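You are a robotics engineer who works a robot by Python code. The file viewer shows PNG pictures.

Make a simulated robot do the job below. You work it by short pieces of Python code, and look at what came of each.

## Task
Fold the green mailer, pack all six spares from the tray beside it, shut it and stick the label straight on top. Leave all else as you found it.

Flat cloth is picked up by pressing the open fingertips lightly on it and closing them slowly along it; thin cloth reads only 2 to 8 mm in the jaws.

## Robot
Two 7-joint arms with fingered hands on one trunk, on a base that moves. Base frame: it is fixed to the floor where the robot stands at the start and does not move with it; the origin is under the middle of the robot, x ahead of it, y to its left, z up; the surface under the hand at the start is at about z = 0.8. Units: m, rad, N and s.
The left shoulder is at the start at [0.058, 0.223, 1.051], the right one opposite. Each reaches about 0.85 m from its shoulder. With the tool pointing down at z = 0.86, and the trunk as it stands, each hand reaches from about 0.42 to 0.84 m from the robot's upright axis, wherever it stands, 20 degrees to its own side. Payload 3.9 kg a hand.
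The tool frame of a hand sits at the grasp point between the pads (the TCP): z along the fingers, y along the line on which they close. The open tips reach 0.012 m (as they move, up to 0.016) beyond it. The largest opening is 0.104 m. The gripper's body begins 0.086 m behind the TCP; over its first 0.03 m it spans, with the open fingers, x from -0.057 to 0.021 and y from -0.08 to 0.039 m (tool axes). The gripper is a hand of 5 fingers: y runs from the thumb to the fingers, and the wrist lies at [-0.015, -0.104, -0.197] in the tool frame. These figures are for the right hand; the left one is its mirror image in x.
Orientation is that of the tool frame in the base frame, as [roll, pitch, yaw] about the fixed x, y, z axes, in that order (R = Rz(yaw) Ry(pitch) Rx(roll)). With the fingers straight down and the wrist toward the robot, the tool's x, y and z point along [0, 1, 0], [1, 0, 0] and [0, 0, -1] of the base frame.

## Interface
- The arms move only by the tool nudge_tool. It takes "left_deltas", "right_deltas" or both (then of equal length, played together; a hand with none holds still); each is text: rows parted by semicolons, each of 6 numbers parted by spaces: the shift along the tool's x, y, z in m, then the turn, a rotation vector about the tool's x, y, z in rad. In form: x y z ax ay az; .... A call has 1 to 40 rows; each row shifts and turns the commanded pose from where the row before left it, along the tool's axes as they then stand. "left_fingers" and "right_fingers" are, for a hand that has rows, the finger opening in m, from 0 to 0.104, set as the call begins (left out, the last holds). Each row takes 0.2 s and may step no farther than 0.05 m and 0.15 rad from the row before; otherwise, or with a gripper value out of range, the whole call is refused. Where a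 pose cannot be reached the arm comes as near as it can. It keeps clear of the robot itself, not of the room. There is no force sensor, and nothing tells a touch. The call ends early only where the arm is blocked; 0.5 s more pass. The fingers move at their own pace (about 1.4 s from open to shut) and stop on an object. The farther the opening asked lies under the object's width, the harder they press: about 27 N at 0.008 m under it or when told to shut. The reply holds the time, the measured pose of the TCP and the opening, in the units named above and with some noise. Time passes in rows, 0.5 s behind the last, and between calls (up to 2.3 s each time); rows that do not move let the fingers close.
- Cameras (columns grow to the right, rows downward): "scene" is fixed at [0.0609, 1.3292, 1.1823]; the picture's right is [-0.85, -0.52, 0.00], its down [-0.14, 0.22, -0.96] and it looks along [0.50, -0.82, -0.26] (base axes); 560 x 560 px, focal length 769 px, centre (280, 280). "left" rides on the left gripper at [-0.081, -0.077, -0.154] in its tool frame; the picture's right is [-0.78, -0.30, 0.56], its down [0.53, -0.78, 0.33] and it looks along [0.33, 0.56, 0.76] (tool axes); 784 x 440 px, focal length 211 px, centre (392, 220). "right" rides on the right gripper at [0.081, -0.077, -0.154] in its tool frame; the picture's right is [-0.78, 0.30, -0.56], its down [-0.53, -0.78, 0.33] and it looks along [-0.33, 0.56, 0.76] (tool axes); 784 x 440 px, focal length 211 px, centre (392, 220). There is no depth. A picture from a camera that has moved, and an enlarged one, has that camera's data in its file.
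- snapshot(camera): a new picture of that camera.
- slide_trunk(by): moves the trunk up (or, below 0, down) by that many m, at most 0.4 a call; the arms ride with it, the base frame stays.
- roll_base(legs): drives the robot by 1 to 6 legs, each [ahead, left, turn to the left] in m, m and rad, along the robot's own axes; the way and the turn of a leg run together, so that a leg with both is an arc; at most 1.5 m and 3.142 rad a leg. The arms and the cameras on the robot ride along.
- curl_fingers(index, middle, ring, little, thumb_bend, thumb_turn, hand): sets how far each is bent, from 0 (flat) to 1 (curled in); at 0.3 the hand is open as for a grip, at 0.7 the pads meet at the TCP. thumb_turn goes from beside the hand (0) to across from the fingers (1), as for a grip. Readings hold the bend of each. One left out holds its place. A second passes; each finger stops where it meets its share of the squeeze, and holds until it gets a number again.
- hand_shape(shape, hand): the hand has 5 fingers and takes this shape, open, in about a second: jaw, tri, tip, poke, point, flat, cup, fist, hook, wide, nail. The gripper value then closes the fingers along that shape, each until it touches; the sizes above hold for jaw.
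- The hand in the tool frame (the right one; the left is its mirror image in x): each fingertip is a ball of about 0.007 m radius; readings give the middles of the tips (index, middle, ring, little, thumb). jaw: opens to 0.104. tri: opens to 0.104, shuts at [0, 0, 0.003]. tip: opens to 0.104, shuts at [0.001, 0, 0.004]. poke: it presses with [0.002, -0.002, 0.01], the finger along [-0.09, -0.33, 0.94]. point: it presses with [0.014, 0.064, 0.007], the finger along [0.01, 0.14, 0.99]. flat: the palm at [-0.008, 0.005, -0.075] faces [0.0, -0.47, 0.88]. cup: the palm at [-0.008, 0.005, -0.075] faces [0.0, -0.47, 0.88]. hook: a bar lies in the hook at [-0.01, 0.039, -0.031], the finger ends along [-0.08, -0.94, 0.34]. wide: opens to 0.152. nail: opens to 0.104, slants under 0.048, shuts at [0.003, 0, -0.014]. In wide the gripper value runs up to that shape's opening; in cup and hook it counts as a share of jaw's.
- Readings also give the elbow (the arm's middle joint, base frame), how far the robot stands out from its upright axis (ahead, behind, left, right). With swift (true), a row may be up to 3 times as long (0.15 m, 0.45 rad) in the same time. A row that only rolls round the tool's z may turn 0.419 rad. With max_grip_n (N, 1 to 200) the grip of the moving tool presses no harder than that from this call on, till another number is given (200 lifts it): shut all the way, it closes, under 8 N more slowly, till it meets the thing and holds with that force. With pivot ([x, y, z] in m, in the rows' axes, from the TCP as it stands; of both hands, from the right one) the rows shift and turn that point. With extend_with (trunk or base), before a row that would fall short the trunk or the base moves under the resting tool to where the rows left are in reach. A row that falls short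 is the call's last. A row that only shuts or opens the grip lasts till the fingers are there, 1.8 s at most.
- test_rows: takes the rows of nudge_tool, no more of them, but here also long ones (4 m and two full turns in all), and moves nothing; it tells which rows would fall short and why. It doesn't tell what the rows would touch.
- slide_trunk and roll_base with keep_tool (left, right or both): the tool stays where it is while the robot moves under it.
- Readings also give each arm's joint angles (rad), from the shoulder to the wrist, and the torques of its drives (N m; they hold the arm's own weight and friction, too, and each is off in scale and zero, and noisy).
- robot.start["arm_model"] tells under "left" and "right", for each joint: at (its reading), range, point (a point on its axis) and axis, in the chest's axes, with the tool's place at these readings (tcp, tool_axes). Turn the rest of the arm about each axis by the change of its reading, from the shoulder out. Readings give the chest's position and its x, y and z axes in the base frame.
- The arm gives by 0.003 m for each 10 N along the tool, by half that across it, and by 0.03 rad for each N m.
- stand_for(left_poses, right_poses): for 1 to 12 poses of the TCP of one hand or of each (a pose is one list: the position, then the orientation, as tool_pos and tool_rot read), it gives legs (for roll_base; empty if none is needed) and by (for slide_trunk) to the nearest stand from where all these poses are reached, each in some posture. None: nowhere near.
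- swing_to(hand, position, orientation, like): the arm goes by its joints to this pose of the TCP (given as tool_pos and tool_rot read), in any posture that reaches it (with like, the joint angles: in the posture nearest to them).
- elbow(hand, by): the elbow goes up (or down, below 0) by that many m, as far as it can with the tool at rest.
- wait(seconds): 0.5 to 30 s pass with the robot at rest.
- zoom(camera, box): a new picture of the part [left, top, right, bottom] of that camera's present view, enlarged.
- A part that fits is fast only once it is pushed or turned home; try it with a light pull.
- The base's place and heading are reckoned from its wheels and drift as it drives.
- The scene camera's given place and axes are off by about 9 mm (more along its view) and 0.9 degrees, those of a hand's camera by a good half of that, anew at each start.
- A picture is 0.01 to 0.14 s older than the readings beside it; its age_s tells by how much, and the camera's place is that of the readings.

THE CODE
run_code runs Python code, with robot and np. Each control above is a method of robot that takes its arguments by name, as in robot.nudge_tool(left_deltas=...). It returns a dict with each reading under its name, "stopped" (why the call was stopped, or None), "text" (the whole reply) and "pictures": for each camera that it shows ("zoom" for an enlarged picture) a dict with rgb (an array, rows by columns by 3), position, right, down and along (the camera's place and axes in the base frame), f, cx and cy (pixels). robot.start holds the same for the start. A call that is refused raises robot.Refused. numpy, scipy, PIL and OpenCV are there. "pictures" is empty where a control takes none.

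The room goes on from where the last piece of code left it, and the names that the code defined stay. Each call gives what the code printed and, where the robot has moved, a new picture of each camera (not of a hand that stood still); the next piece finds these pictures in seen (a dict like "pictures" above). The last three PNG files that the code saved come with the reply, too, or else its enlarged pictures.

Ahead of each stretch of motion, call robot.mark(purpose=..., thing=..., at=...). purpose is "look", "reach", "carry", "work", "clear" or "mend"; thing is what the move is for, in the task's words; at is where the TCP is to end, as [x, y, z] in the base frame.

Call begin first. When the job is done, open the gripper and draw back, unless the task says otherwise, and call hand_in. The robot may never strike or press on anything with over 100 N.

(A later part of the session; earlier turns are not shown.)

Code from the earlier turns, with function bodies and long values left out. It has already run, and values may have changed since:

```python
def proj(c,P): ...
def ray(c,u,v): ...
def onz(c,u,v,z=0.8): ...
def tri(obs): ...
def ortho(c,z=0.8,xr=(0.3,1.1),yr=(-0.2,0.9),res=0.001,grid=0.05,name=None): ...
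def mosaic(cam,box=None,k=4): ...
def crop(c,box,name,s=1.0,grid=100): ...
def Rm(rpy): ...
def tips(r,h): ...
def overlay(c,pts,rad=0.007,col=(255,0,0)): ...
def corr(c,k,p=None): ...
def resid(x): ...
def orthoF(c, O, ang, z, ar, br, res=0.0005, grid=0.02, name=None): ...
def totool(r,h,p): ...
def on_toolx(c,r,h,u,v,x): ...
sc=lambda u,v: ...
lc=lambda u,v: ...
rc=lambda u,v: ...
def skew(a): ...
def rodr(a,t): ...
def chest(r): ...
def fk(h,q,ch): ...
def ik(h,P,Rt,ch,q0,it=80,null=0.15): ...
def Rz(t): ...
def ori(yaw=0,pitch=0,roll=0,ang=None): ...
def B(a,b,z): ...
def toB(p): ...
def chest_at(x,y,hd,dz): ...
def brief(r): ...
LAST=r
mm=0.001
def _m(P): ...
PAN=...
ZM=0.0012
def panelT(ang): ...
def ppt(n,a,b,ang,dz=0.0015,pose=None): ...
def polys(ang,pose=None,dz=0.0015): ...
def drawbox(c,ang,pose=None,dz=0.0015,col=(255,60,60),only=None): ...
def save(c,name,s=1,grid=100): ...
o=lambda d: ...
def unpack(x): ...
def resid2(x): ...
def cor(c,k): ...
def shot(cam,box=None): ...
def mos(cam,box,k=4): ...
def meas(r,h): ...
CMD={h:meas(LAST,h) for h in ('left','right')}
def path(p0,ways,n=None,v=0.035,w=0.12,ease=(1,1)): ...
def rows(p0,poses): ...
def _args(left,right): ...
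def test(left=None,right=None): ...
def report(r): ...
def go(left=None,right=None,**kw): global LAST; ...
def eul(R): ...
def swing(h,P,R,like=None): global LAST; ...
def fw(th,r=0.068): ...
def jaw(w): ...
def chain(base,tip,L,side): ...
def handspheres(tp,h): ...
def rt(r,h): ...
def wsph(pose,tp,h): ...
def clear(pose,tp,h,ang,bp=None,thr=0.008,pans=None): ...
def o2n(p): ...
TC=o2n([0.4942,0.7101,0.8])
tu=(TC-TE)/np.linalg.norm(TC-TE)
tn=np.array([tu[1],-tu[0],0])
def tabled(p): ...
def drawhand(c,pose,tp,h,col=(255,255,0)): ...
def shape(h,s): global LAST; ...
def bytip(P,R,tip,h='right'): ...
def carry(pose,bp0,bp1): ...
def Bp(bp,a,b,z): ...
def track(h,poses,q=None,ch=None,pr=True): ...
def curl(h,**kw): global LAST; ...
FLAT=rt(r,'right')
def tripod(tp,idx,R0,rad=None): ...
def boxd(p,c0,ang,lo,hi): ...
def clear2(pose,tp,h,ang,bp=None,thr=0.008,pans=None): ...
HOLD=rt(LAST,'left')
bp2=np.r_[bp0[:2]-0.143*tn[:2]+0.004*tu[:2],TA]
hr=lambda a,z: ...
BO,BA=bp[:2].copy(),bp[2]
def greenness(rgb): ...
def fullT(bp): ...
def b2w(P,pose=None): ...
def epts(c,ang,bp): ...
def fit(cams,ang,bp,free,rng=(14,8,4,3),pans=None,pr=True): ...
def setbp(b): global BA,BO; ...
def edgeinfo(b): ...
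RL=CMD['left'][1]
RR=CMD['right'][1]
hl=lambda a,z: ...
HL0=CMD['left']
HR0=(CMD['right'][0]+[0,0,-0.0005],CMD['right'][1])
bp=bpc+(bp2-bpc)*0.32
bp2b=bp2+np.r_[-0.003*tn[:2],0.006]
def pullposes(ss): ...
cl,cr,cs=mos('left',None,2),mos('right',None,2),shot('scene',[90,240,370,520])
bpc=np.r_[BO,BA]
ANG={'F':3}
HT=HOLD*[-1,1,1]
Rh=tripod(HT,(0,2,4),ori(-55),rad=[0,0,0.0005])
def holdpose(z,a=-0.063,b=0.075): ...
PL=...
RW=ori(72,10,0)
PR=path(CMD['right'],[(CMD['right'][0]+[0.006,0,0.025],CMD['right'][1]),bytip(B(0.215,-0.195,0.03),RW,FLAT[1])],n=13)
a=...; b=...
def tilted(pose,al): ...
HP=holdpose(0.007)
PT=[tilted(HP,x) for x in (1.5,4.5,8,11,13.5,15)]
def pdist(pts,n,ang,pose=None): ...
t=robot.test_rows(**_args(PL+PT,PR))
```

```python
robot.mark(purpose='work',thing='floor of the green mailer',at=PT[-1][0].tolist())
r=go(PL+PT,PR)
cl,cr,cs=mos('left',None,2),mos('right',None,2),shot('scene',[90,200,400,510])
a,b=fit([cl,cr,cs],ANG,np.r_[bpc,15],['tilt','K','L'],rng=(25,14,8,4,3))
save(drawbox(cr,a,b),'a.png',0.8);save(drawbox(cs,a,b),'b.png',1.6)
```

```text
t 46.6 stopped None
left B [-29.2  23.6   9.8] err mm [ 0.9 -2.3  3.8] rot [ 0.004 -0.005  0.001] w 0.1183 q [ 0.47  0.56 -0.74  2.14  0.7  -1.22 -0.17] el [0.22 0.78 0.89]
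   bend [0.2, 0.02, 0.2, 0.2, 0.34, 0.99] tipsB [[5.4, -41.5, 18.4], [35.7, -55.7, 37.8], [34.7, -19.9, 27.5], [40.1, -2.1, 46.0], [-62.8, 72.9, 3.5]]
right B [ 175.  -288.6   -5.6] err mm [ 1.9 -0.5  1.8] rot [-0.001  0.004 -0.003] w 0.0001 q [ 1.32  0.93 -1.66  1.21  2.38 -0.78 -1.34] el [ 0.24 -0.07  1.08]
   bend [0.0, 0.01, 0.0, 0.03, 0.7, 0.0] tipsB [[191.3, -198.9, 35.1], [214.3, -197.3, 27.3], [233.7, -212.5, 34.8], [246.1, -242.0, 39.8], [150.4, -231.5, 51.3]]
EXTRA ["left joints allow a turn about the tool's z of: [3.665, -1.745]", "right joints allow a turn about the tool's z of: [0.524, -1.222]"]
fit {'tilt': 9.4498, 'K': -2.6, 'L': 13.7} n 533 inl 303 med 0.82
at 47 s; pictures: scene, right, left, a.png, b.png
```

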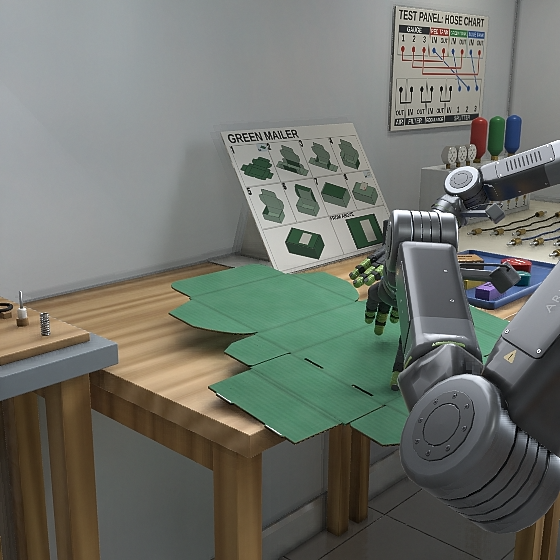

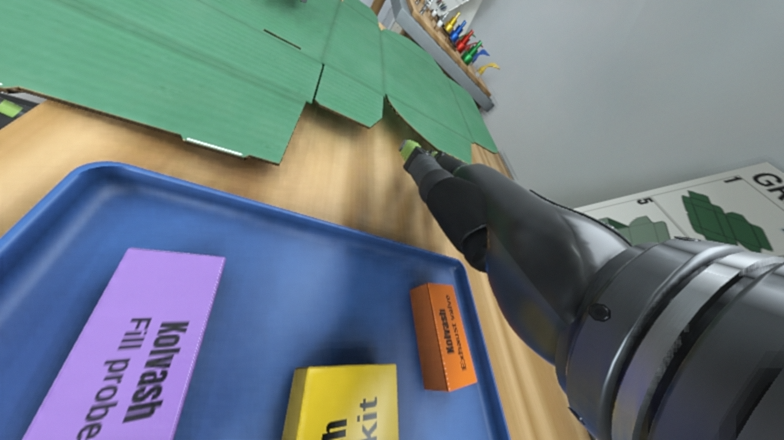

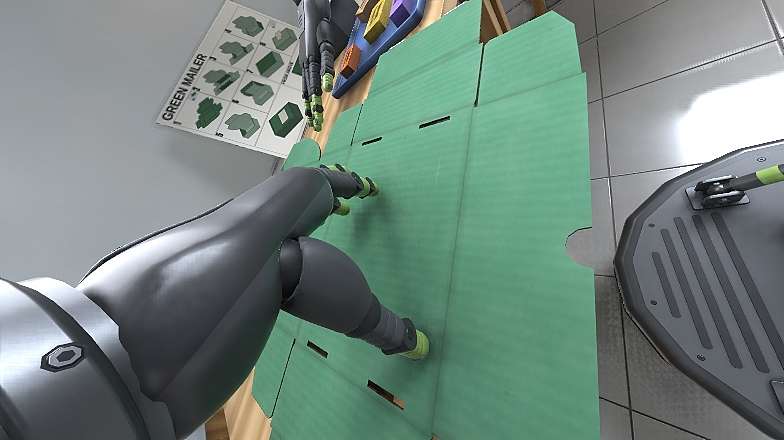

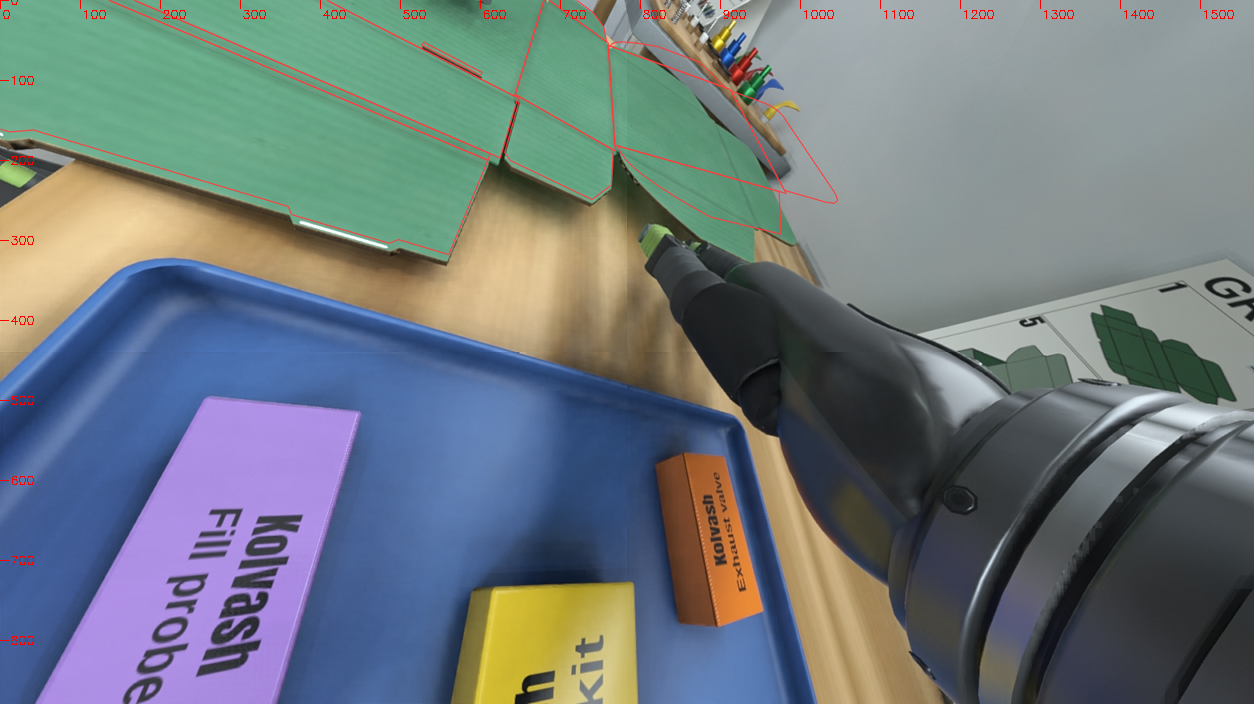

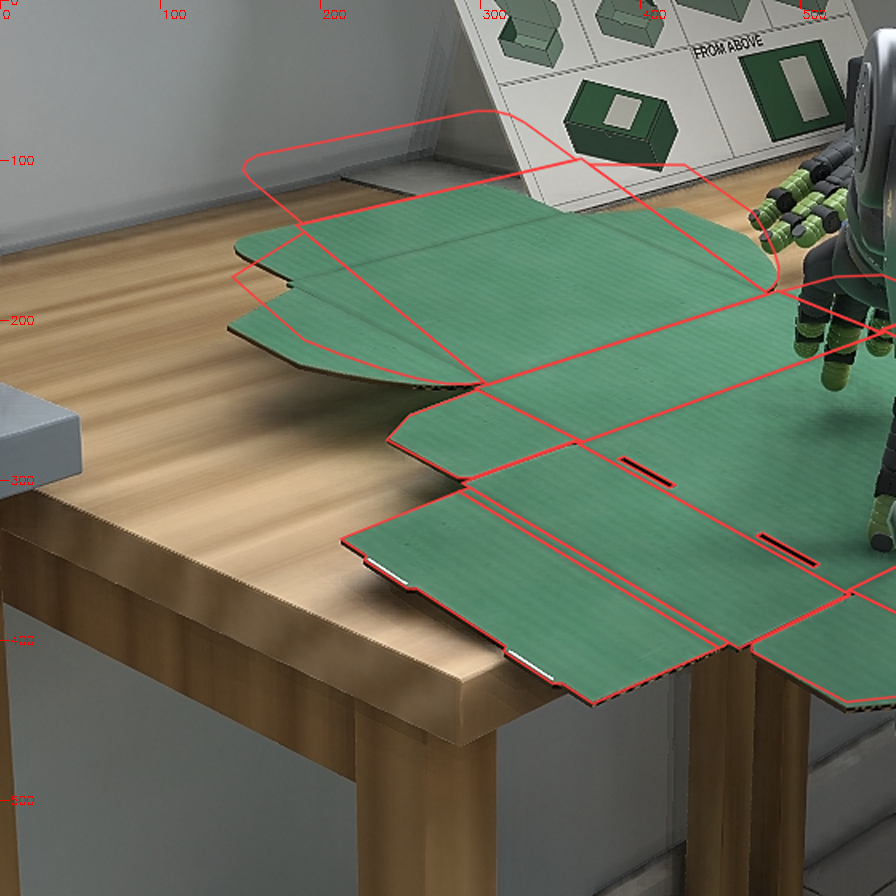

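```python
a,b=fit([cl,cr,cs],{'F':3,'K':-2.6},np.r_[bpc,9.5],['tilt','K','L','T','F','x','y','th','SR','SL','WR'],rng=(10,6,4,3));edgeinfo(b)
save(drawbox(cs,a,b),'b.png',1.6)
print(toB(ppt('WR',212,-169,a,pose=b))*1000,toB(ppt('WR',269,-169,a,pose=b))*1000)
print(np.array(LAST['left_joint torques']))
```

```text
fit {'tilt': 9.7028, 'K': -3.5, 'L': 1.3, 'T': -0.7, 'F': 0.5, 'x': 0.4646, 'y': 0.4117, 'th': -0.2082, 'SR': -0.7, 'SL': -0.3, 'WR': -1.1} n 777 inl 621 med 0.5
centre depth 29.4 lateral -293.0 turn vs table -0.1
[ 209.6948 -170.5152   35.3465] [ 266.2114 -170.5834   42.7536]
[ 9.    1.74  3.32  4.25 -0.11  0.67 -0.02]
at 47 s; pictures: b.png
```

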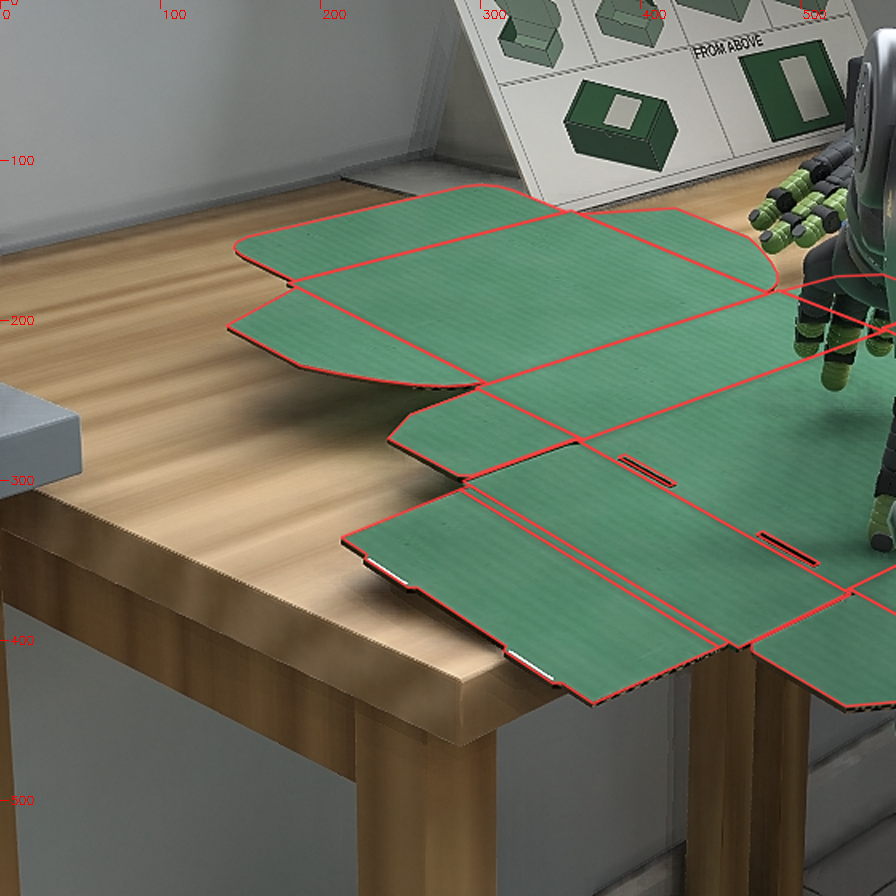

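```python
def bdir(): return np.array([-np.sin(BA),np.cos(BA),0])
def adir(): return np.array([np.cos(BA),np.sin(BA),0])
def touch(posef,tp,h,ang,pans,labs=None,bp=None,lo=-0.01,hi=0.09):
    """largest offset n at which the hand first touches the panels"""
    for n in np.arange(hi,lo,-0.0005):
        p,rad,l=wsph(posef(n),tp,h)
        k=np.ones(len(l),bool) if labs is None else np.array([x.startswith(labs) for x in l])
        if min((pdist(p[k],pn,ang,bp)[0]-rad[k]).min() for pn in pans)<=0: return n
    return None
FING=('index','middle','ring','little')
def kpose(th,n,rho,b,yaw,pitch,phi):
    t=np.radians(th);R=rodr(bdir(),-np.radians(phi))@ori(yaw,pitch)
    return bytip(B(0.0763+rho*np.cos(t)+n*np.sin(t),b,ZM+rho*np.sin(t)-n*np.cos(t)),R,FLAT[1])
KP=[];q=None
for th,rho,b,yaw,pitch,phi in [(24,.155,-.13,76,10,3),(33,.155,-.128,76,10,9),(45,.155,-.126,76,10,17),(58,.155,-.124,76,10,26),(72,.155,-.122,76,10,35),(86,.155,-.12,76,10,45),(100,.155,-.12,76,10,55),(115,.155,-.12,76,10,65)]:
    f=lambda n:kpose(th,n,rho,b,yaw,pitch,phi)
    n=touch(f,FLAT,'right',{'K':th},['L','WR'],FING);ps=f(n);KP.append(ps)
    print(th,round(n*1000,1),clear2(ps,FLAT,'right',{'K':th},thr=0.012),clear(tilted(HP,-2),HOLD,'left',{'K':th},pans=['K','L','T','WL']))
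    p,rad,l=wsph(ps,FLAT,'right');k=np.array([x.startswith('thumb') for x in l]);print('    thumb',[round((pdist(p[k],pn,{'K':th})[0]-rad[k]).min()*1000,1) for pn in('WR','eKR','K')])
    q=track('right',[ps],q)
```

```text
24 48.0 ['WR:middle1- -0.1'] ['table:ring3 -3.7']
    thumb [np.float64(11.0), np.float64(29.8), np.float64(55.6)]
right ik err 0.0000 margin 0.63 q [ 1.23  0.74 -1.49  1.06  2.23 -0.81 -1.32] elbow [ 0.28 -0.04  1.05] wrist [0.56 0.02 0.96]
33 48.5 ['WR:middle1- -0.4'] ['table:ring3 -3.7']
    thumb [np.float64(7.6), np.float64(31.3), np.float64(54.9)]
right ik err 0.0000 margin 0.77 q [ 1.19  0.81 -1.39  1.21  2.09 -0.73 -1.26] elbow [ 0.26 -0.05  1.05] wrist [0.54 0.03 0.97]
45 51.0 ['WR:index1- -0.0'] ['table:ring3 -3.7']
    thumb [np.float64(4.1), np.float64(34.1), np.float64(55.0)]
right ik err 0.0000 margin 0.90 q [ 1.16  0.9  -1.34  1.4   1.96 -0.62 -1.21] elbow [ 0.24 -0.07  1.05] wrist [0.52 0.04 0.99]
58 52.5 ['WR:index1- -0.3'] ['table:ring3 -3.7']
    thumb [np.float64(0.3), np.float64(37.2), np.float64(55.4)]
right ik err 0.0000 margin 0.92 q [ 1.14  0.99 -1.32  1.59  1.8  -0.47 -1.12] elbow [ 0.22 -0.09  1.06] wrist [0.48 0.04 1.01]
72 55.0 ['WR:thumb3- -4.0'] ['table:ring3 -3.7']
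    thumb [np.float64(-4.0), np.float64(41.6), np.float64(57.0)]
right ik err 0.0000 margin 0.73 q [ 1.14  1.09 -1.36  1.78  1.55 -0.32 -0.95] elbow [ 0.19 -0.1   1.07] wrist [0.44 0.06 1.01]
86 56.0 ['WR:thumb3+ -7.7'] ['table:ring3 -3.7']
    thumb [np.float64(-7.7), np.float64(45.3), np.float64(58.3)]
right ik err 0.0000 margin 0.56 q [ 0.99  1.16 -1.25  1.96  0.98 -0.22 -0.55] elbow [ 0.16 -0.12  1.06] wrist [0.4  0.07 1.01]
100 56.5 ['WR:thumb3+ -7.3'] ['table:ring3 -3.7']
    thumb [np.float64(-7.3), np.float64(49.4), np.float64(61.3)]
right ik err 0.0000 margin 0.41 q [ 0.58  1.17 -0.87  2.1   0.47 -0.22 -0.3 ] elbow [ 0.12 -0.12  1.03] wrist [0.35 0.08 1.  ]
115 56.5 ['WR:thumb3+ -4.9'] ['K:little1+ 0.2', 'L:wrist+ -19.6', 'T:wrist+ -26.1', 'WL:wrist+ -15.0', 'table:ring3 -3.7']
    thumb [np.float64(-4.9), np.float64(54.7), np.float64(65.5)]
right ik err 0.0000 margin 0.30 q [ 0.14  1.09 -0.5   2.21  0.11 -0.18 -0.24] elbow [ 0.07 -0.1   0.99] wrist [0.31 0.09 0.98]
at 47 s; pictures: none, as the robot has not moved
```

```python
def kpose(th,n,rho,b,yaw,pitch,phi):
    t=np.radians(th);R=rodr(bdir(),-np.radians(phi))@ori(yaw,pitch)
    return bytip(B(0.0763+rho*np.cos(t)+n*np.sin(t),b,ZM+rho*np.sin(t)-n*np.cos(t)),R,FLAT[0])
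def part(ps,tp,h,ang,pre,pans,bp=None):
    p,rad,l=wsph(ps,tp,h);k=np.array([x.startswith(pre) for x in l]);return [float(round((pdist(p[k],pn,ang,bp)[0]-rad[k]).min()*1000,1)) for pn in pans]
KP=[];q=None;KT=[(26,.105,-.128,84,12,0),(34,.10,-.124,87,15,0),(44,.096,-.121,90,18,0),(56,.093,-.119,92,20,0),(68,.09,-.118,93,20,0),(80,.088,-.117,94,20,0),(92,.087,-.117,94,20,0),(104,.086,-.117,94,20,5),(114,.086,-.117,94,20,10)]
for th,rho,b,yaw,pitch,phi in KT:
    f=lambda n:kpose(th,n,rho,b,yaw,pitch,phi)
    n=touch(f,FLAT,'right',{'K':th},['L','WR'],FING);ps=f(n);KP.append(ps)
    print(th,round(n*1000,1),clear2(ps,FLAT,'right',{'K':th},thr=0.008),'thumb',part(ps,FLAT,'right',{'K':th},'thumb',('WR','eKR')),'tip',(toB(ps[0]+ps[1]@FLAT[0])*1000).round())
    q=track('right',[ps],q)
```

```text
26 33.5 ['WR:middle1- -0.3', 'table:middle3 6.6'] thumb [21.3, 9.3] tip [ 185. -128.   17.]
right ik err 0.0000 margin 0.58 q [ 1.2   0.68 -1.44  0.95  2.28 -0.98 -1.46] elbow [ 0.29 -0.02  1.04] wrist [0.57 0.02 0.94]
34 27.0 ['eKR:thumb3+ 7.8', 'WR:middle1- -0.1'] thumb [20.0, 7.8] tip [ 174. -124.   35.]
right ik err 0.0000 margin 0.65 q [ 1.14  0.68 -1.28  0.96  2.21 -1.07 -1.48] elbow [ 0.28 -0.02  1.03] wrist [0.57 0.02 0.95]
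44 20.5 ['WR:index1- -0.0'] thumb [19.2, 9.5] tip [ 160. -121.   53.]
right ik err 0.0000 margin 0.70 q [ 1.09  0.68 -1.15  0.99  2.16 -1.15 -1.49] elbow [ 0.28 -0.02  1.02] wrist [0.57 0.02 0.96]
56 15.5 ['WR:index1- -0.4'] thumb [18.6, 13.7] tip [ 141. -119.   70.]
right ik err 0.0000 margin 0.74 q [ 1.03  0.7  -1.05  1.07  2.12 -1.18 -1.46] elbow [ 0.27 -0.03  1.01] wrist [0.56 0.02 0.96]
68 12.0 ['L:index3- 7.4', 'WR:index2- -0.2'] thumb [18.2, 18.3] tip [ 121. -118.   80.]
right ik err 0.0000 margin 0.79 q [ 0.98  0.75 -0.99  1.19  2.08 -1.18 -1.39] elbow [ 0.25 -0.04  1.  ] wrist [0.55 0.02 0.97]
80 9.0 ['L:index3- 4.7', 'WR:index2- -0.4'] thumb [17.2, 22.6] tip [ 100. -117.   86.]
right ik err 0.0000 margin 0.82 q [ 0.93  0.78 -0.93  1.3   2.04 -1.18 -1.35] elbow [ 0.24 -0.05  1.  ] wrist [0.53 0.03 0.98]
92 9.0 ['L:index3- 4.7', 'WR:index3- -0.3'] thumb [14.4, 25.6] tip [  82. -117.   88.]
right ik err 0.0000 margin 0.84 q [ 0.87  0.82 -0.89  1.4   2.01 -1.17 -1.3 ] elbow [ 0.22 -0.05  0.99] wrist [0.51 0.03 0.98]
104 9.0 ['L:index3- 4.7', 'WR:index3- -0.3'] thumb [12.7, 26.7] tip [  64. -117.   87.]
right ik err 0.0000 margin 0.90 q [ 0.8   0.87 -0.84  1.53  1.96 -1.09 -1.31] elbow [ 0.2  -0.06  0.99] wrist [0.49 0.04 0.98]
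114 9.0 ['L:index3- 4.7', 'WR:index3- -0.3'] thumb [11.1, 28.1] tip [  50. -117.   83.]
right ik err 0.0000 margin 0.88 q [ 0.72  0.9  -0.79  1.63  1.91 -1.02 -1.33] elbow [ 0.18 -0.07  0.99] wrist [0.46 0.04 0.98]
at 47 s; pictures: none, as the robot has not moved
```

```python
KT=[(26,.105,-.128,84,12,0),(34,.10,-.123,87,15,0),(44,.096,-.118,90,18,0),(56,.093,-.113,92,20,0),(68,.09,-.111,93,20,0),(80,.088,-.110,94,20,0),(92,.087,-.110,94,20,0),(104,.086,-.110,94,20,5),(114,.086,-.110,94,20,10)]
KP=[]
for th,rho,b_,yaw,pitch,phi in KT:
    f=lambda n:kpose(th,n,rho,b_,yaw,pitch,phi)
    KP.append(f(touch(f,FLAT,'right',{'K':th},['L','WR'],FING)))
pre=(KP[0][0]-0.05*bdir()+[0,0,0.003],KP[0][1])
PL=[tilted(HP,x) for x in (16.5,19,21.5,23)];PR=path(CMD['right'],[pre,KP[0]],n=9)
bt=np.r_[bpc,18]
for i,p in enumerate(PR): print(i,clear2(p,FLAT,'right',{'K':-3.5},np.r_[bpc,min(18,10+2.2*(i+1))],thr=0.006))
PL2=PL+[PL[-1]]*5+[tilted(HP,x) for x in (21,16,10.5,5,0.5,-2,-2.5)]
PR2=PR+[PR[-1]]*5+path(KP[0],KP[1:5],n=9)
t=robot.test_rows(**_args(PL2,PR2));print(t['text'][:200])
```

```text
0 ['spares:thumb1 11.6']
1 ['spares:thumb1 7.2']
2 ['spares:thumb1 3.0']
3 ['spares:thumb1 0.1']
4 ['spares:thumb1 -0.7']
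5 ['spares:thumb1 6.0']
6 []
7 []
8 ['WR:middle1- 4.9']
every row is in reach
left fingertips at the last pose, as now bent (base frame): [[0.464, 0.372, 0.807], [0.495, 0.351, 0.816], [0.499, 0.386, 0.806], [0.513, 0.401, 0.823], [0.419, 0.498, 0.812]]
ri
at 47 s; pictures: scene
```

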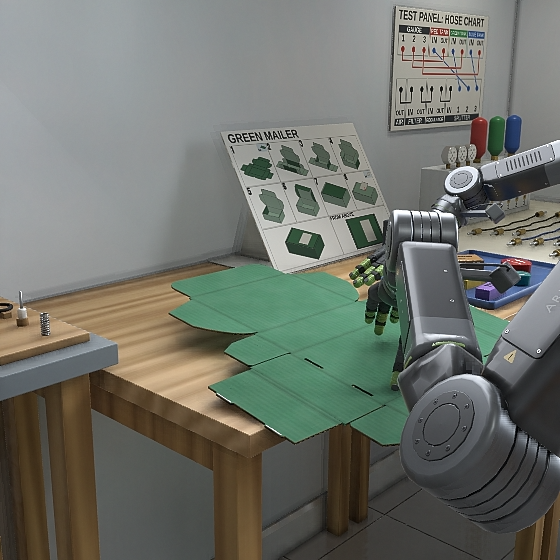

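```python
pre=(KP[0][0]-0.04*bdir()+[0,0,0.018],KP[0][1])
PR=path(CMD['right'],[pre,KP[0]],n=8)
for i,p in enumerate(PR): print(i,clear2(p,FLAT,'right',{'K':-3.5},np.r_[bpc,min(18,10+2.2*(i+1))],thr=0.006))
robot.mark(purpose='reach',thing='back wall of the green mailer',at=PR[-1][0].tolist())
r=go(PL,PR)
cs=shot('scene',[90,200,400,510]);cr=shot('right',[250,0,600,197])
a,b=fit([cs,cr],{'K':-3.5},np.r_[bpc,18],['tilt','K'],rng=(8,5,3),pans=['L','T','WL','WR','eKL','eKR','IL','IR'])
save(drawbox(cs,a,b),'b.png',1.6);save(drawbox(cr,a,b),'a.png',1.4)
```

```text
0 []
1 []
2 []
3 []
4 []
5 ['WR:middle1- 2.6']
6 ['WR:middle1- 4.2']
7 ['WR:middle1- 4.9']
t 48.8 stopped None
left B [-29.   24.8   8.8] err mm [ 1.8 -1.1  3.1] rot [ 0.003  0.004 -0.003] w 0.1184 q [ 0.38  0.59 -0.75  2.2   0.54 -1.1  -0.18] el [0.2  0.8  0.88]
   bend [0.2, 0.02, 0.2, 0.2, 0.34, 0.99] tipsB [[4.3, -40.2, 22.2], [31.5, -54.3, 45.9], [31.8, -18.5, 35.6], [34.3, -0.7, 54.7], [-61.7, 73.9, -2.2]]
right B [ 189.5 -217.1  -25.7] err mm [1.5 0.6 0.8] rot [-0.     0.003  0.002] w 0.0001 q [ 1.28  0.69 -1.61  0.95  2.44 -0.94 -1.52] el [ 0.3  -0.02  1.06]
   bend [0.0, 0.01, 0.0, 0.02, 0.7, 0.0] tipsB [[187.1, -127.4, 18.0], [209.4, -120.9, 10.5], [231.5, -132.1, 17.8], [250.1, -157.6, 21.5], [153.7, -168.1, 32.8]]
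EXTRA ["left joints allow a turn about the tool's z of: [4.538, -1.222]", "right joints allow a turn about the tool's z of: [0.873, -0.524]"]
fit {'tilt': 17.0461, 'K': -1.6} n 439 inl 236 med 0.89
at 49 s; pictures: scene, right, left, b.png, a.png
```

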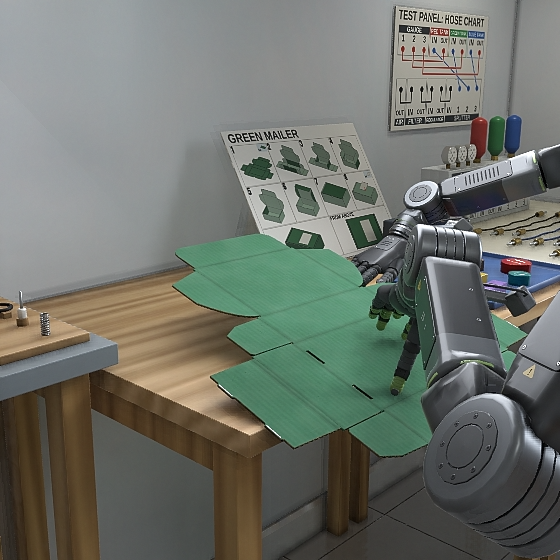

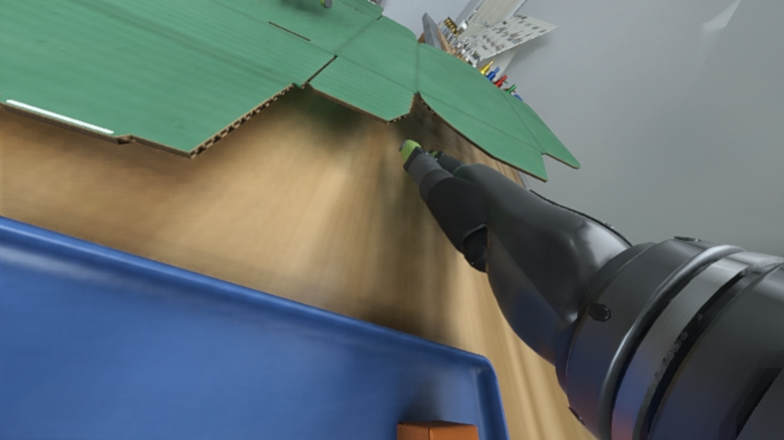

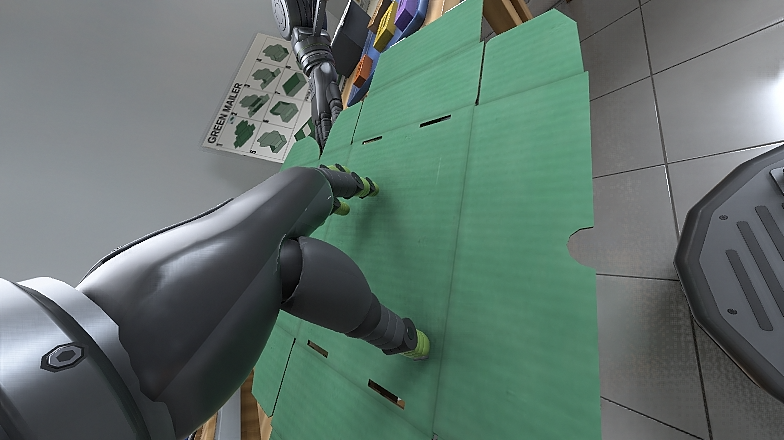

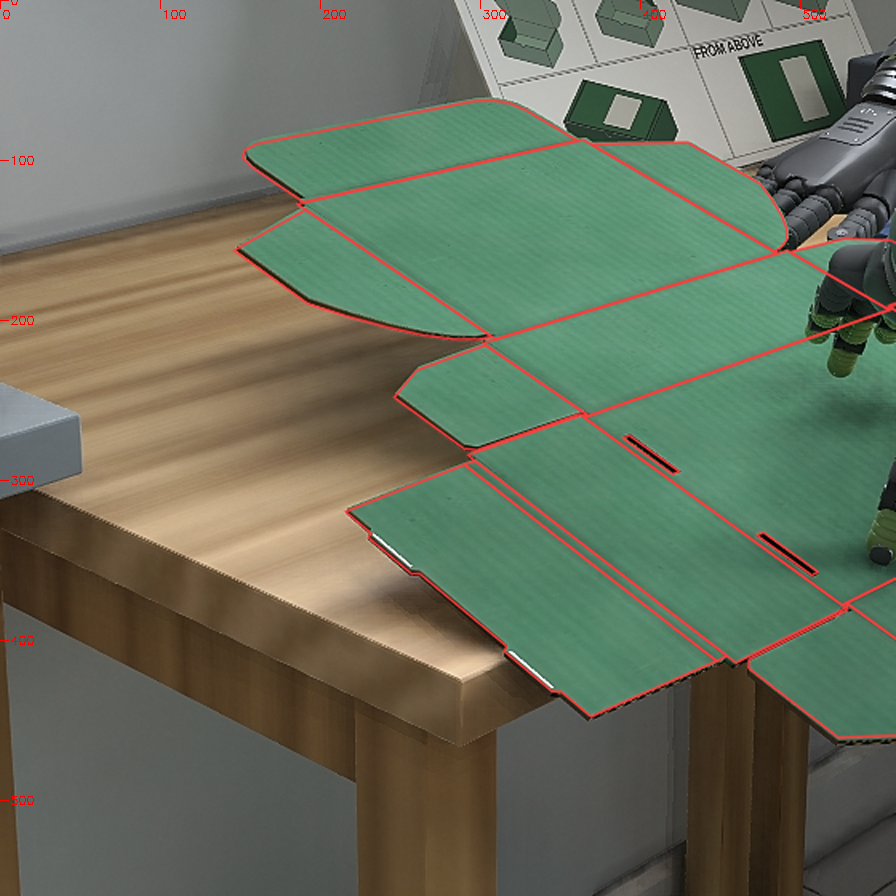

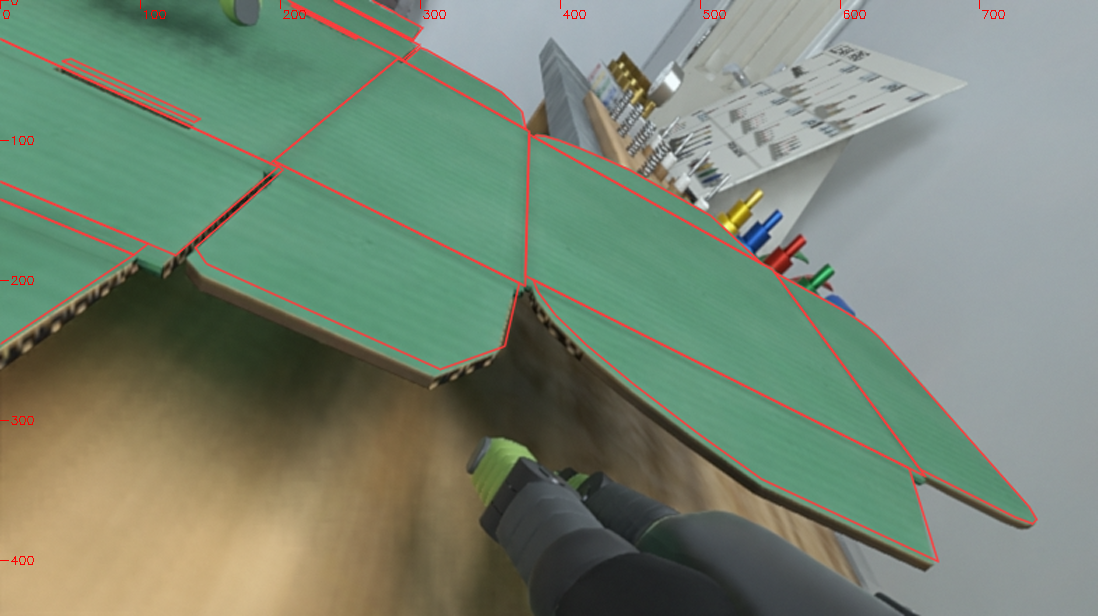

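```python
PL=[tilted(HP,x) for x in (21,16,10.5,5,0.5,-2,-2.5)]
PR=[KP[0]]*4+path(KP[0],KP[1:5],n=11)
robot.mark(purpose='work',thing='back wall of the green mailer',at=PR[-1][0].tolist())
r=go(PL,PR)
def look(ang,bp,free,rng=(14,8,4,3),sbox=[90,130,470,510],pans=None,k=2):
    global cl,cr,cs
    cl,cr,cs=mos('left',None,k),mos('right',None,k),mos('scene',sbox,2) if sbox is None else shot('scene',sbox)
    a,b=fit([cl,cr,cs],ang,bp,free,rng=rng,pans=pans);edgeinfo(b)
    show(a,b);return a,b
def show(a,b):
    save(drawbox(cl,a,b),'a.png',0.7);save(drawbox(cr,a,b),'b.png',0.7);save(drawbox(cs,a,b),'c.png',1.7)
a,b=look({'K':66,'F':1},bpc,['K','L','WR','x','y','th'])
```

```text
t 52.2 stopped None
left B [-27.7  23.6  11.3] err mm [ 0.4 -2.3  5.2] rot [-0.02   0.007  0.001] w 0.1182 q [ 0.62  0.49 -0.73  1.97  0.96 -1.42 -0.14] el [0.26 0.77 0.9 ]
   bend [0.2, 0.02, 0.18, 0.2, 0.33, 0.99] tipsB [[7.9, -41.5, 10.8], [42.4, -55.6, 21.2], [41.2, -22.1, 11.4], [48.9, -1.9, 27.2], [-61.9, 72.9, 14.0]]
right B [ 138.8 -190.9   24.8] err mm [0.5 1.3 0.6] rot [-0.001  0.005  0.007] w 0.0001 q [ 1.24  0.8  -1.46  1.2   2.42 -1.02 -1.52] el [ 0.27 -0.05  1.05]
   bend [0.0, 0.01, 0.0, 0.02, 0.7, 0.0] tipsB [[122.8, -109.9, 82.4], [144.3, -98.8, 74.3], [167.9, -107.4, 80.1], [190.2, -130.1, 80.5], [96.6, -156.5, 89.1]]
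EXTRA ["left joints allow a turn about the tool's z of: [3.142, -1.571]", "right joints allow a turn about the tool's z of: [0.873, -1.745]"]
fit {'K': 64.7, 'L': 0.7, 'WR': 9.7, 'x': 0.4659, 'y': 0.4119, 'th': -0.2288} n 789 inl 392 med 1.01
centre depth 30.5 lateral -292.5 turn vs table -1.2
at 52 s; pictures: scene, right, left, a.png, b.png, c.png
```

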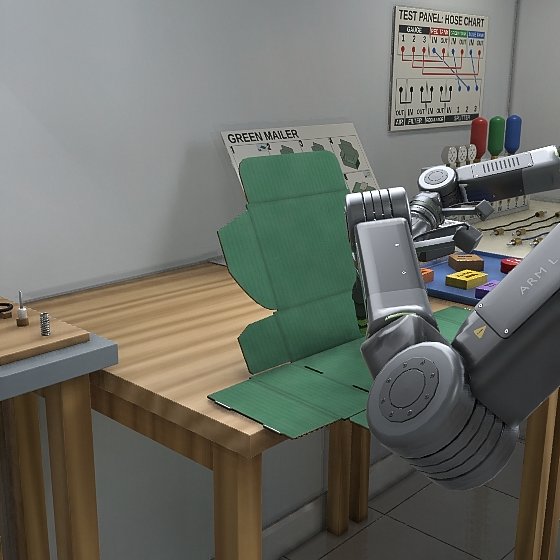

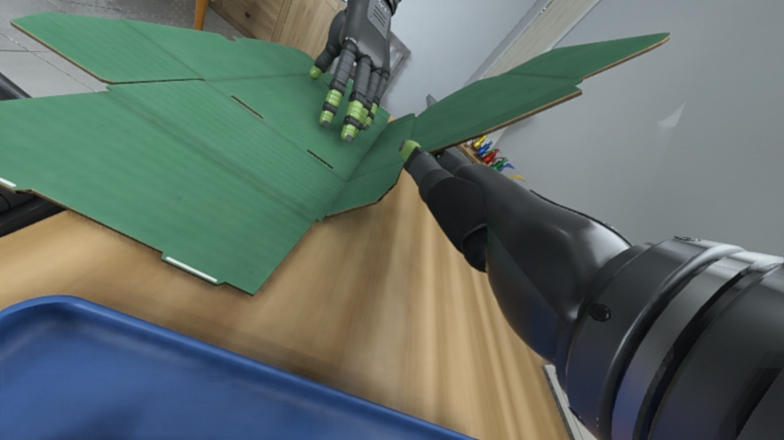

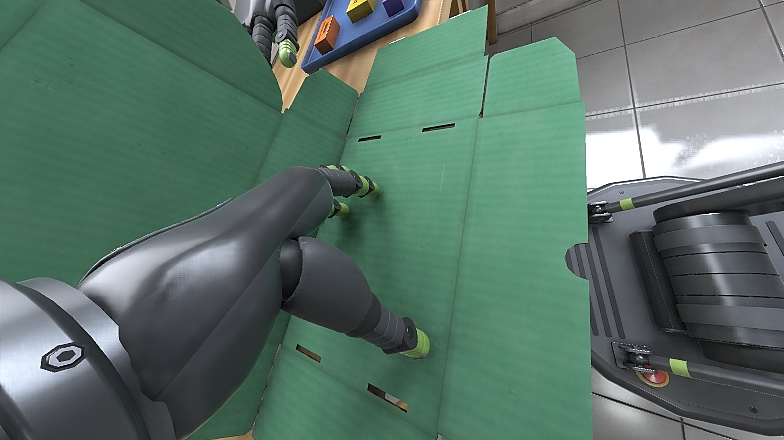

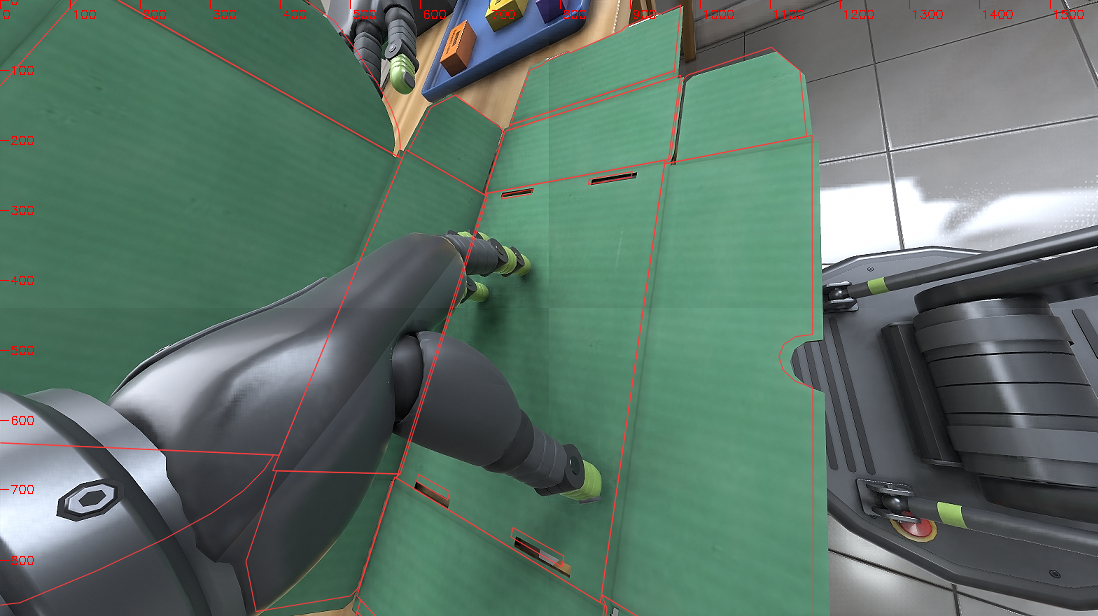

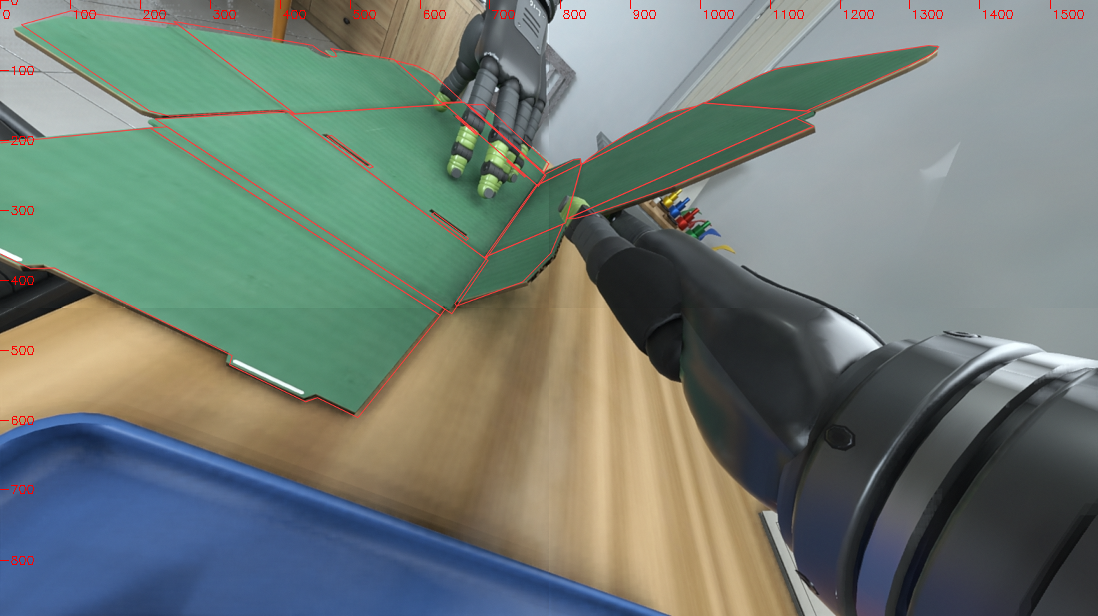

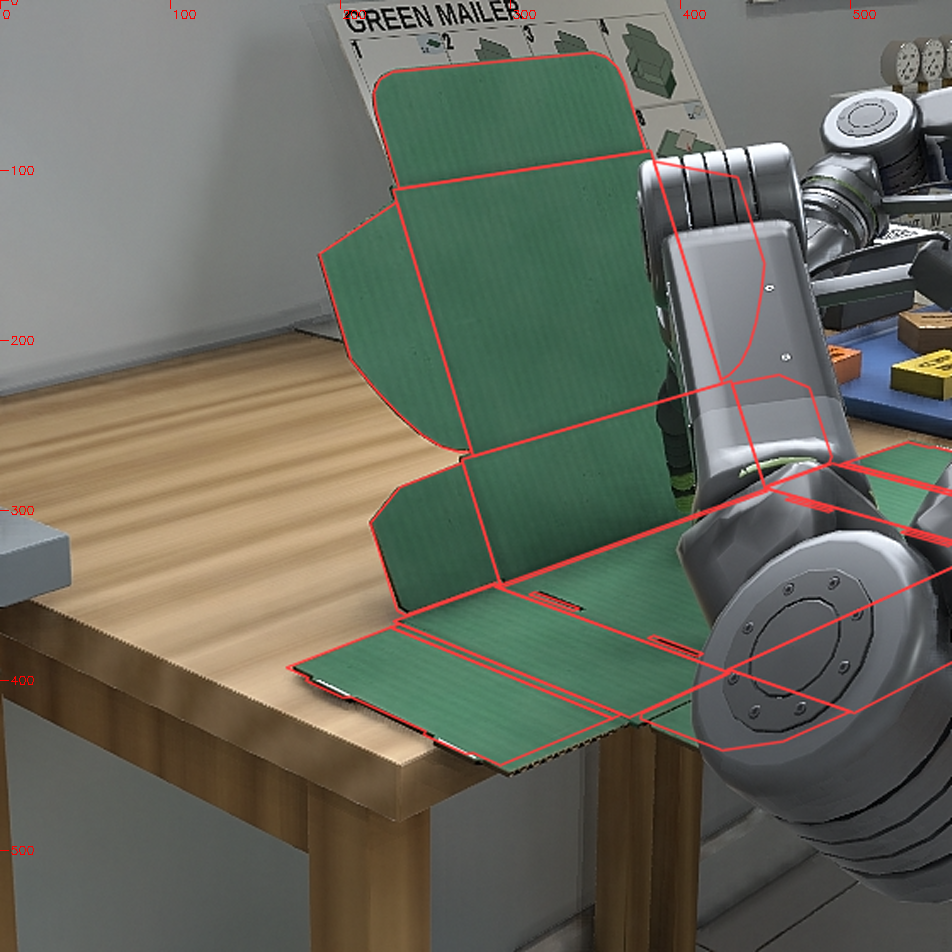

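```python
a,b=fit([cl,cr,cs],dict(a,WR=4),np.r_[b,1.0],['K','L','T','WR','WL','F','x','y','th','tilt','SR','SL'],rng=(8,5,3,2));edgeinfo(b)
for c in (cl,cr,cs): fit([c],a,b,['K','L','x','y','th','tilt'],rng=(5,3,2))
show(a,b)
for th in (100,105,110): print(th,clear(meas(LAST,'left'),HOLD,'left',dict(a,K=th,L=2),b,thr=0.02,pans=['K','L','T','WL']))
```

```text
fit {'K': 57.9, 'L': 5.8, 'T': 0.1, 'WR': 11.4, 'WL': 0.1, 'F': 0.4, 'x': 0.4623, 'y': 0.412, 'th': -0.2226, 'tilt': 1.898, 'SR': -0.5, 'SL': -0.5} n 875 inl 661 med 0.55
centre depth 27.0 lateral -293.1 turn vs table -0.9
fit {'K': 57.8, 'L': 5.1, 'x': 0.4616, 'y': 0.4131, 'th': -0.2168, 'tilt': 2.2719} n 234 inl 197 med 0.41
fit {'K': 58.1, 'L': 5.8, 'x': 0.4627, 'y': 0.4127, 'th': -0.2234, 'tilt': 1.7528} n 372 inl 323 med 0.24
fit {'K': 59.7, 'L': 4.6, 'x': 0.4631, 'y': 0.4116, 'th': -0.2209, 'tilt': 1.4788} n 262 inl 187 med 0.36
100 ['K:little2+ 10.9', 'L:little1+ 13.7', 'table:ring3 2.7']
105 ['K:little1+ 6.8', 'L:wrist+ 4.3', 'T:wrist+ 2.0', 'WL:wrist+ 6.9', 'table:ring3 2.7']
110 ['K:little1+ 1.2', 'L:wrist+ -12.8', 'T:wrist+ -18.3', 'WL:wrist+ -8.8', 'table:ring3 2.7']
at 52 s; pictures: a.png, b.png, c.png
```

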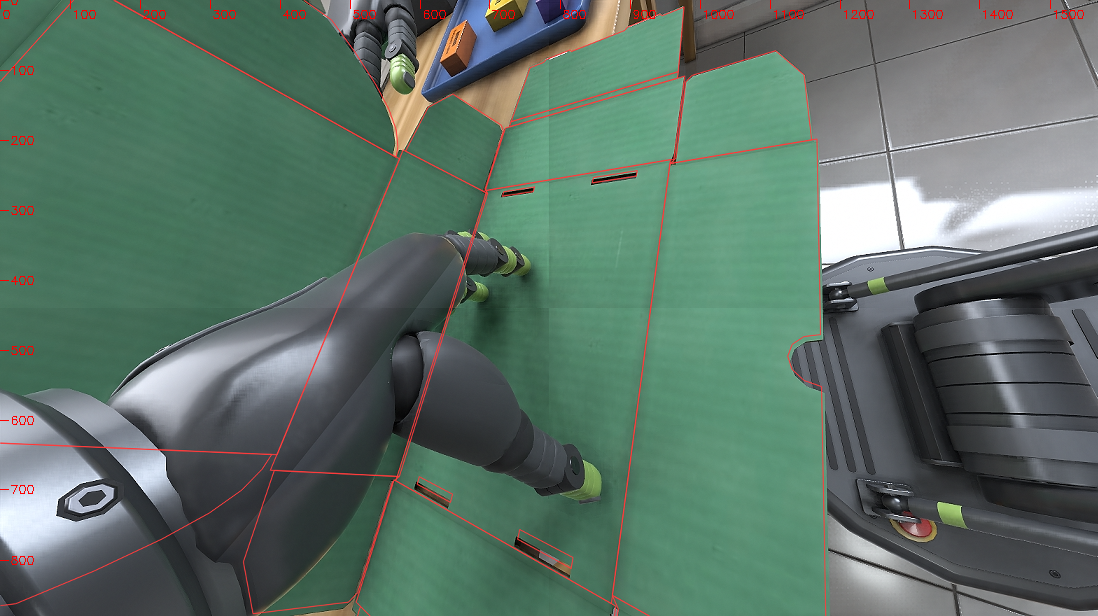

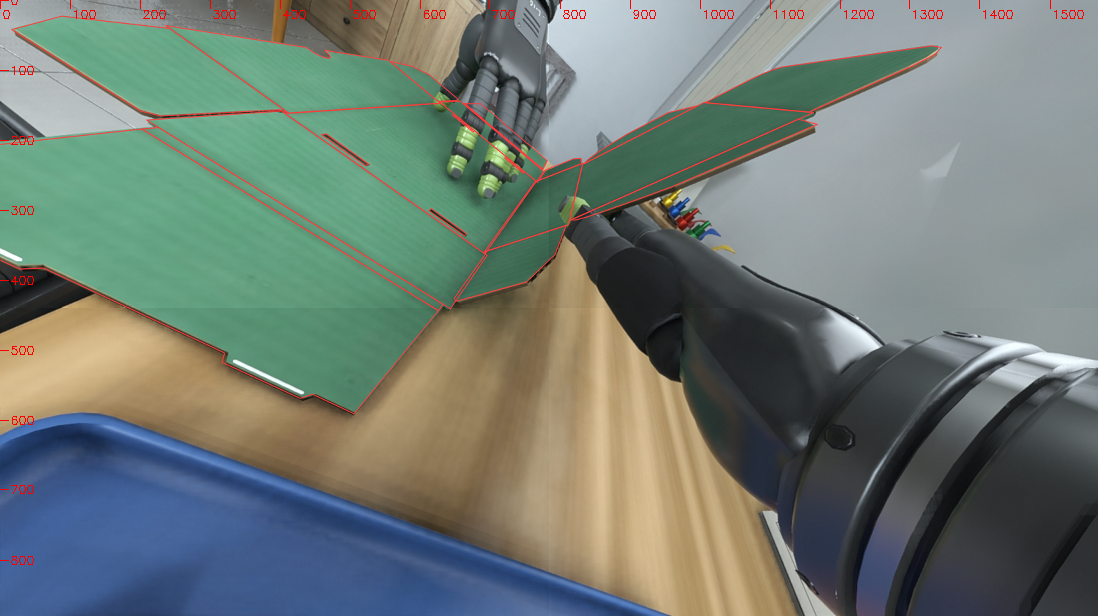

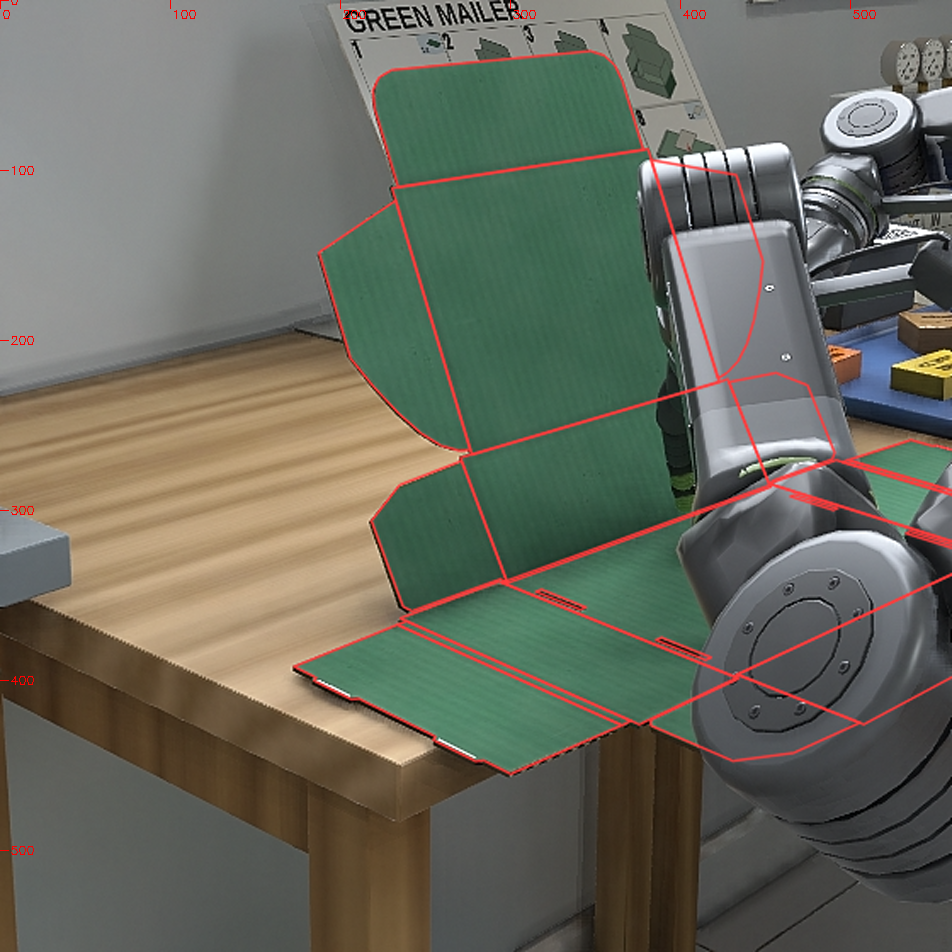

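```python
bpc=b[:3].copy();setbp(bpc)
KT2=[(80,.088,-.108,94,20,0),(92,.086,-.106,94,20,0),(104,.085,-.105,94,20,3),(114,.085,-.105,94,20,8)]
KP2=[]
for th,rho,b_,yaw,pitch,phi in KT2:
    f=lambda n:kpose(th,n,rho,b_,yaw,pitch,phi)
    KP2.append(f(touch(f,FLAT,'right',{'K':th},['L','WR'],FING)))
    print(part(KP2[-1],FLAT,'right',{'K':th-8,'L':6,'WR':11},'thumb',('WR','eKR')))
PL=[(CMD['left'][0]-[0,0,z],CMD['left'][1]) for z in (0.001,0.002)]
PR=path(CMD['right'],KP2,n=10)
robot.mark(purpose='work',thing='back wall of the green mailer',at=PR[-1][0].tolist())
r=go(PL,PR)
a,b=look(dict(a,K=105),np.r_[bpc,1],['K','L','T','WR','x','y','th','tilt'],sbox=[150,130,530,510])
```

```text
[15.1, 26.2]
[11.7, 26.0]
[8.9, 26.0]
[7.2, 26.6]
t 55.0 stopped None
left B [-26.3  23.5  10.1] err mm [ 0.6 -3.3  6. ] rot [-0.014  0.001  0.004] w 0.1178 q [ 0.62  0.48 -0.74  1.96  0.96 -1.43 -0.14] el [0.26 0.77 0.91]
   bend [0.19, 0.02, 0.18, 0.2, 0.33, 1.0] tipsB [[12.2, -39.0, 9.3], [45.0, -54.7, 19.3], [41.8, -21.9, 7.4], [50.8, -0.9, 25.3], [-61.0, 72.4, 13.1]]
right B [  74.8 -185.5   30.2] err mm [-0.4  0.5  0.3] rot [-0.004  0.003  0.006] w 0.096 q [ 1.19  1.02 -1.48  1.65  2.32 -0.74 -1.48] el [ 0.21 -0.09  1.07]
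   bend [0.0, 0.01, 0.0, 0.02, 0.7, 0.0] tipsB [[49.9, -103.5, 84.3], [71.6, -93.4, 80.0], [94.3, -101.7, 89.1], [117.9, -124.7, 92.8], [23.3, -152.1, 88.0]]
EXTRA ["left joints allow a turn about the tool's z of: [3.142, -1.396]", "right joints allow a turn about the tool's z of: [0.524, -2.443]"]
fit {'K': 92.7, 'L': 9.2, 'T': -391.8, 'WR': 1.3, 'x': 0.4499, 'y': 0.4199, 'th': -0.3509, 'tilt': -0.2616} n 676 inl 406 med 0.72
centre depth 13.2 lateral -288.0 turn vs table -8.2
at 55 s; pictures: scene, right, a.png, b.png, c.png
```

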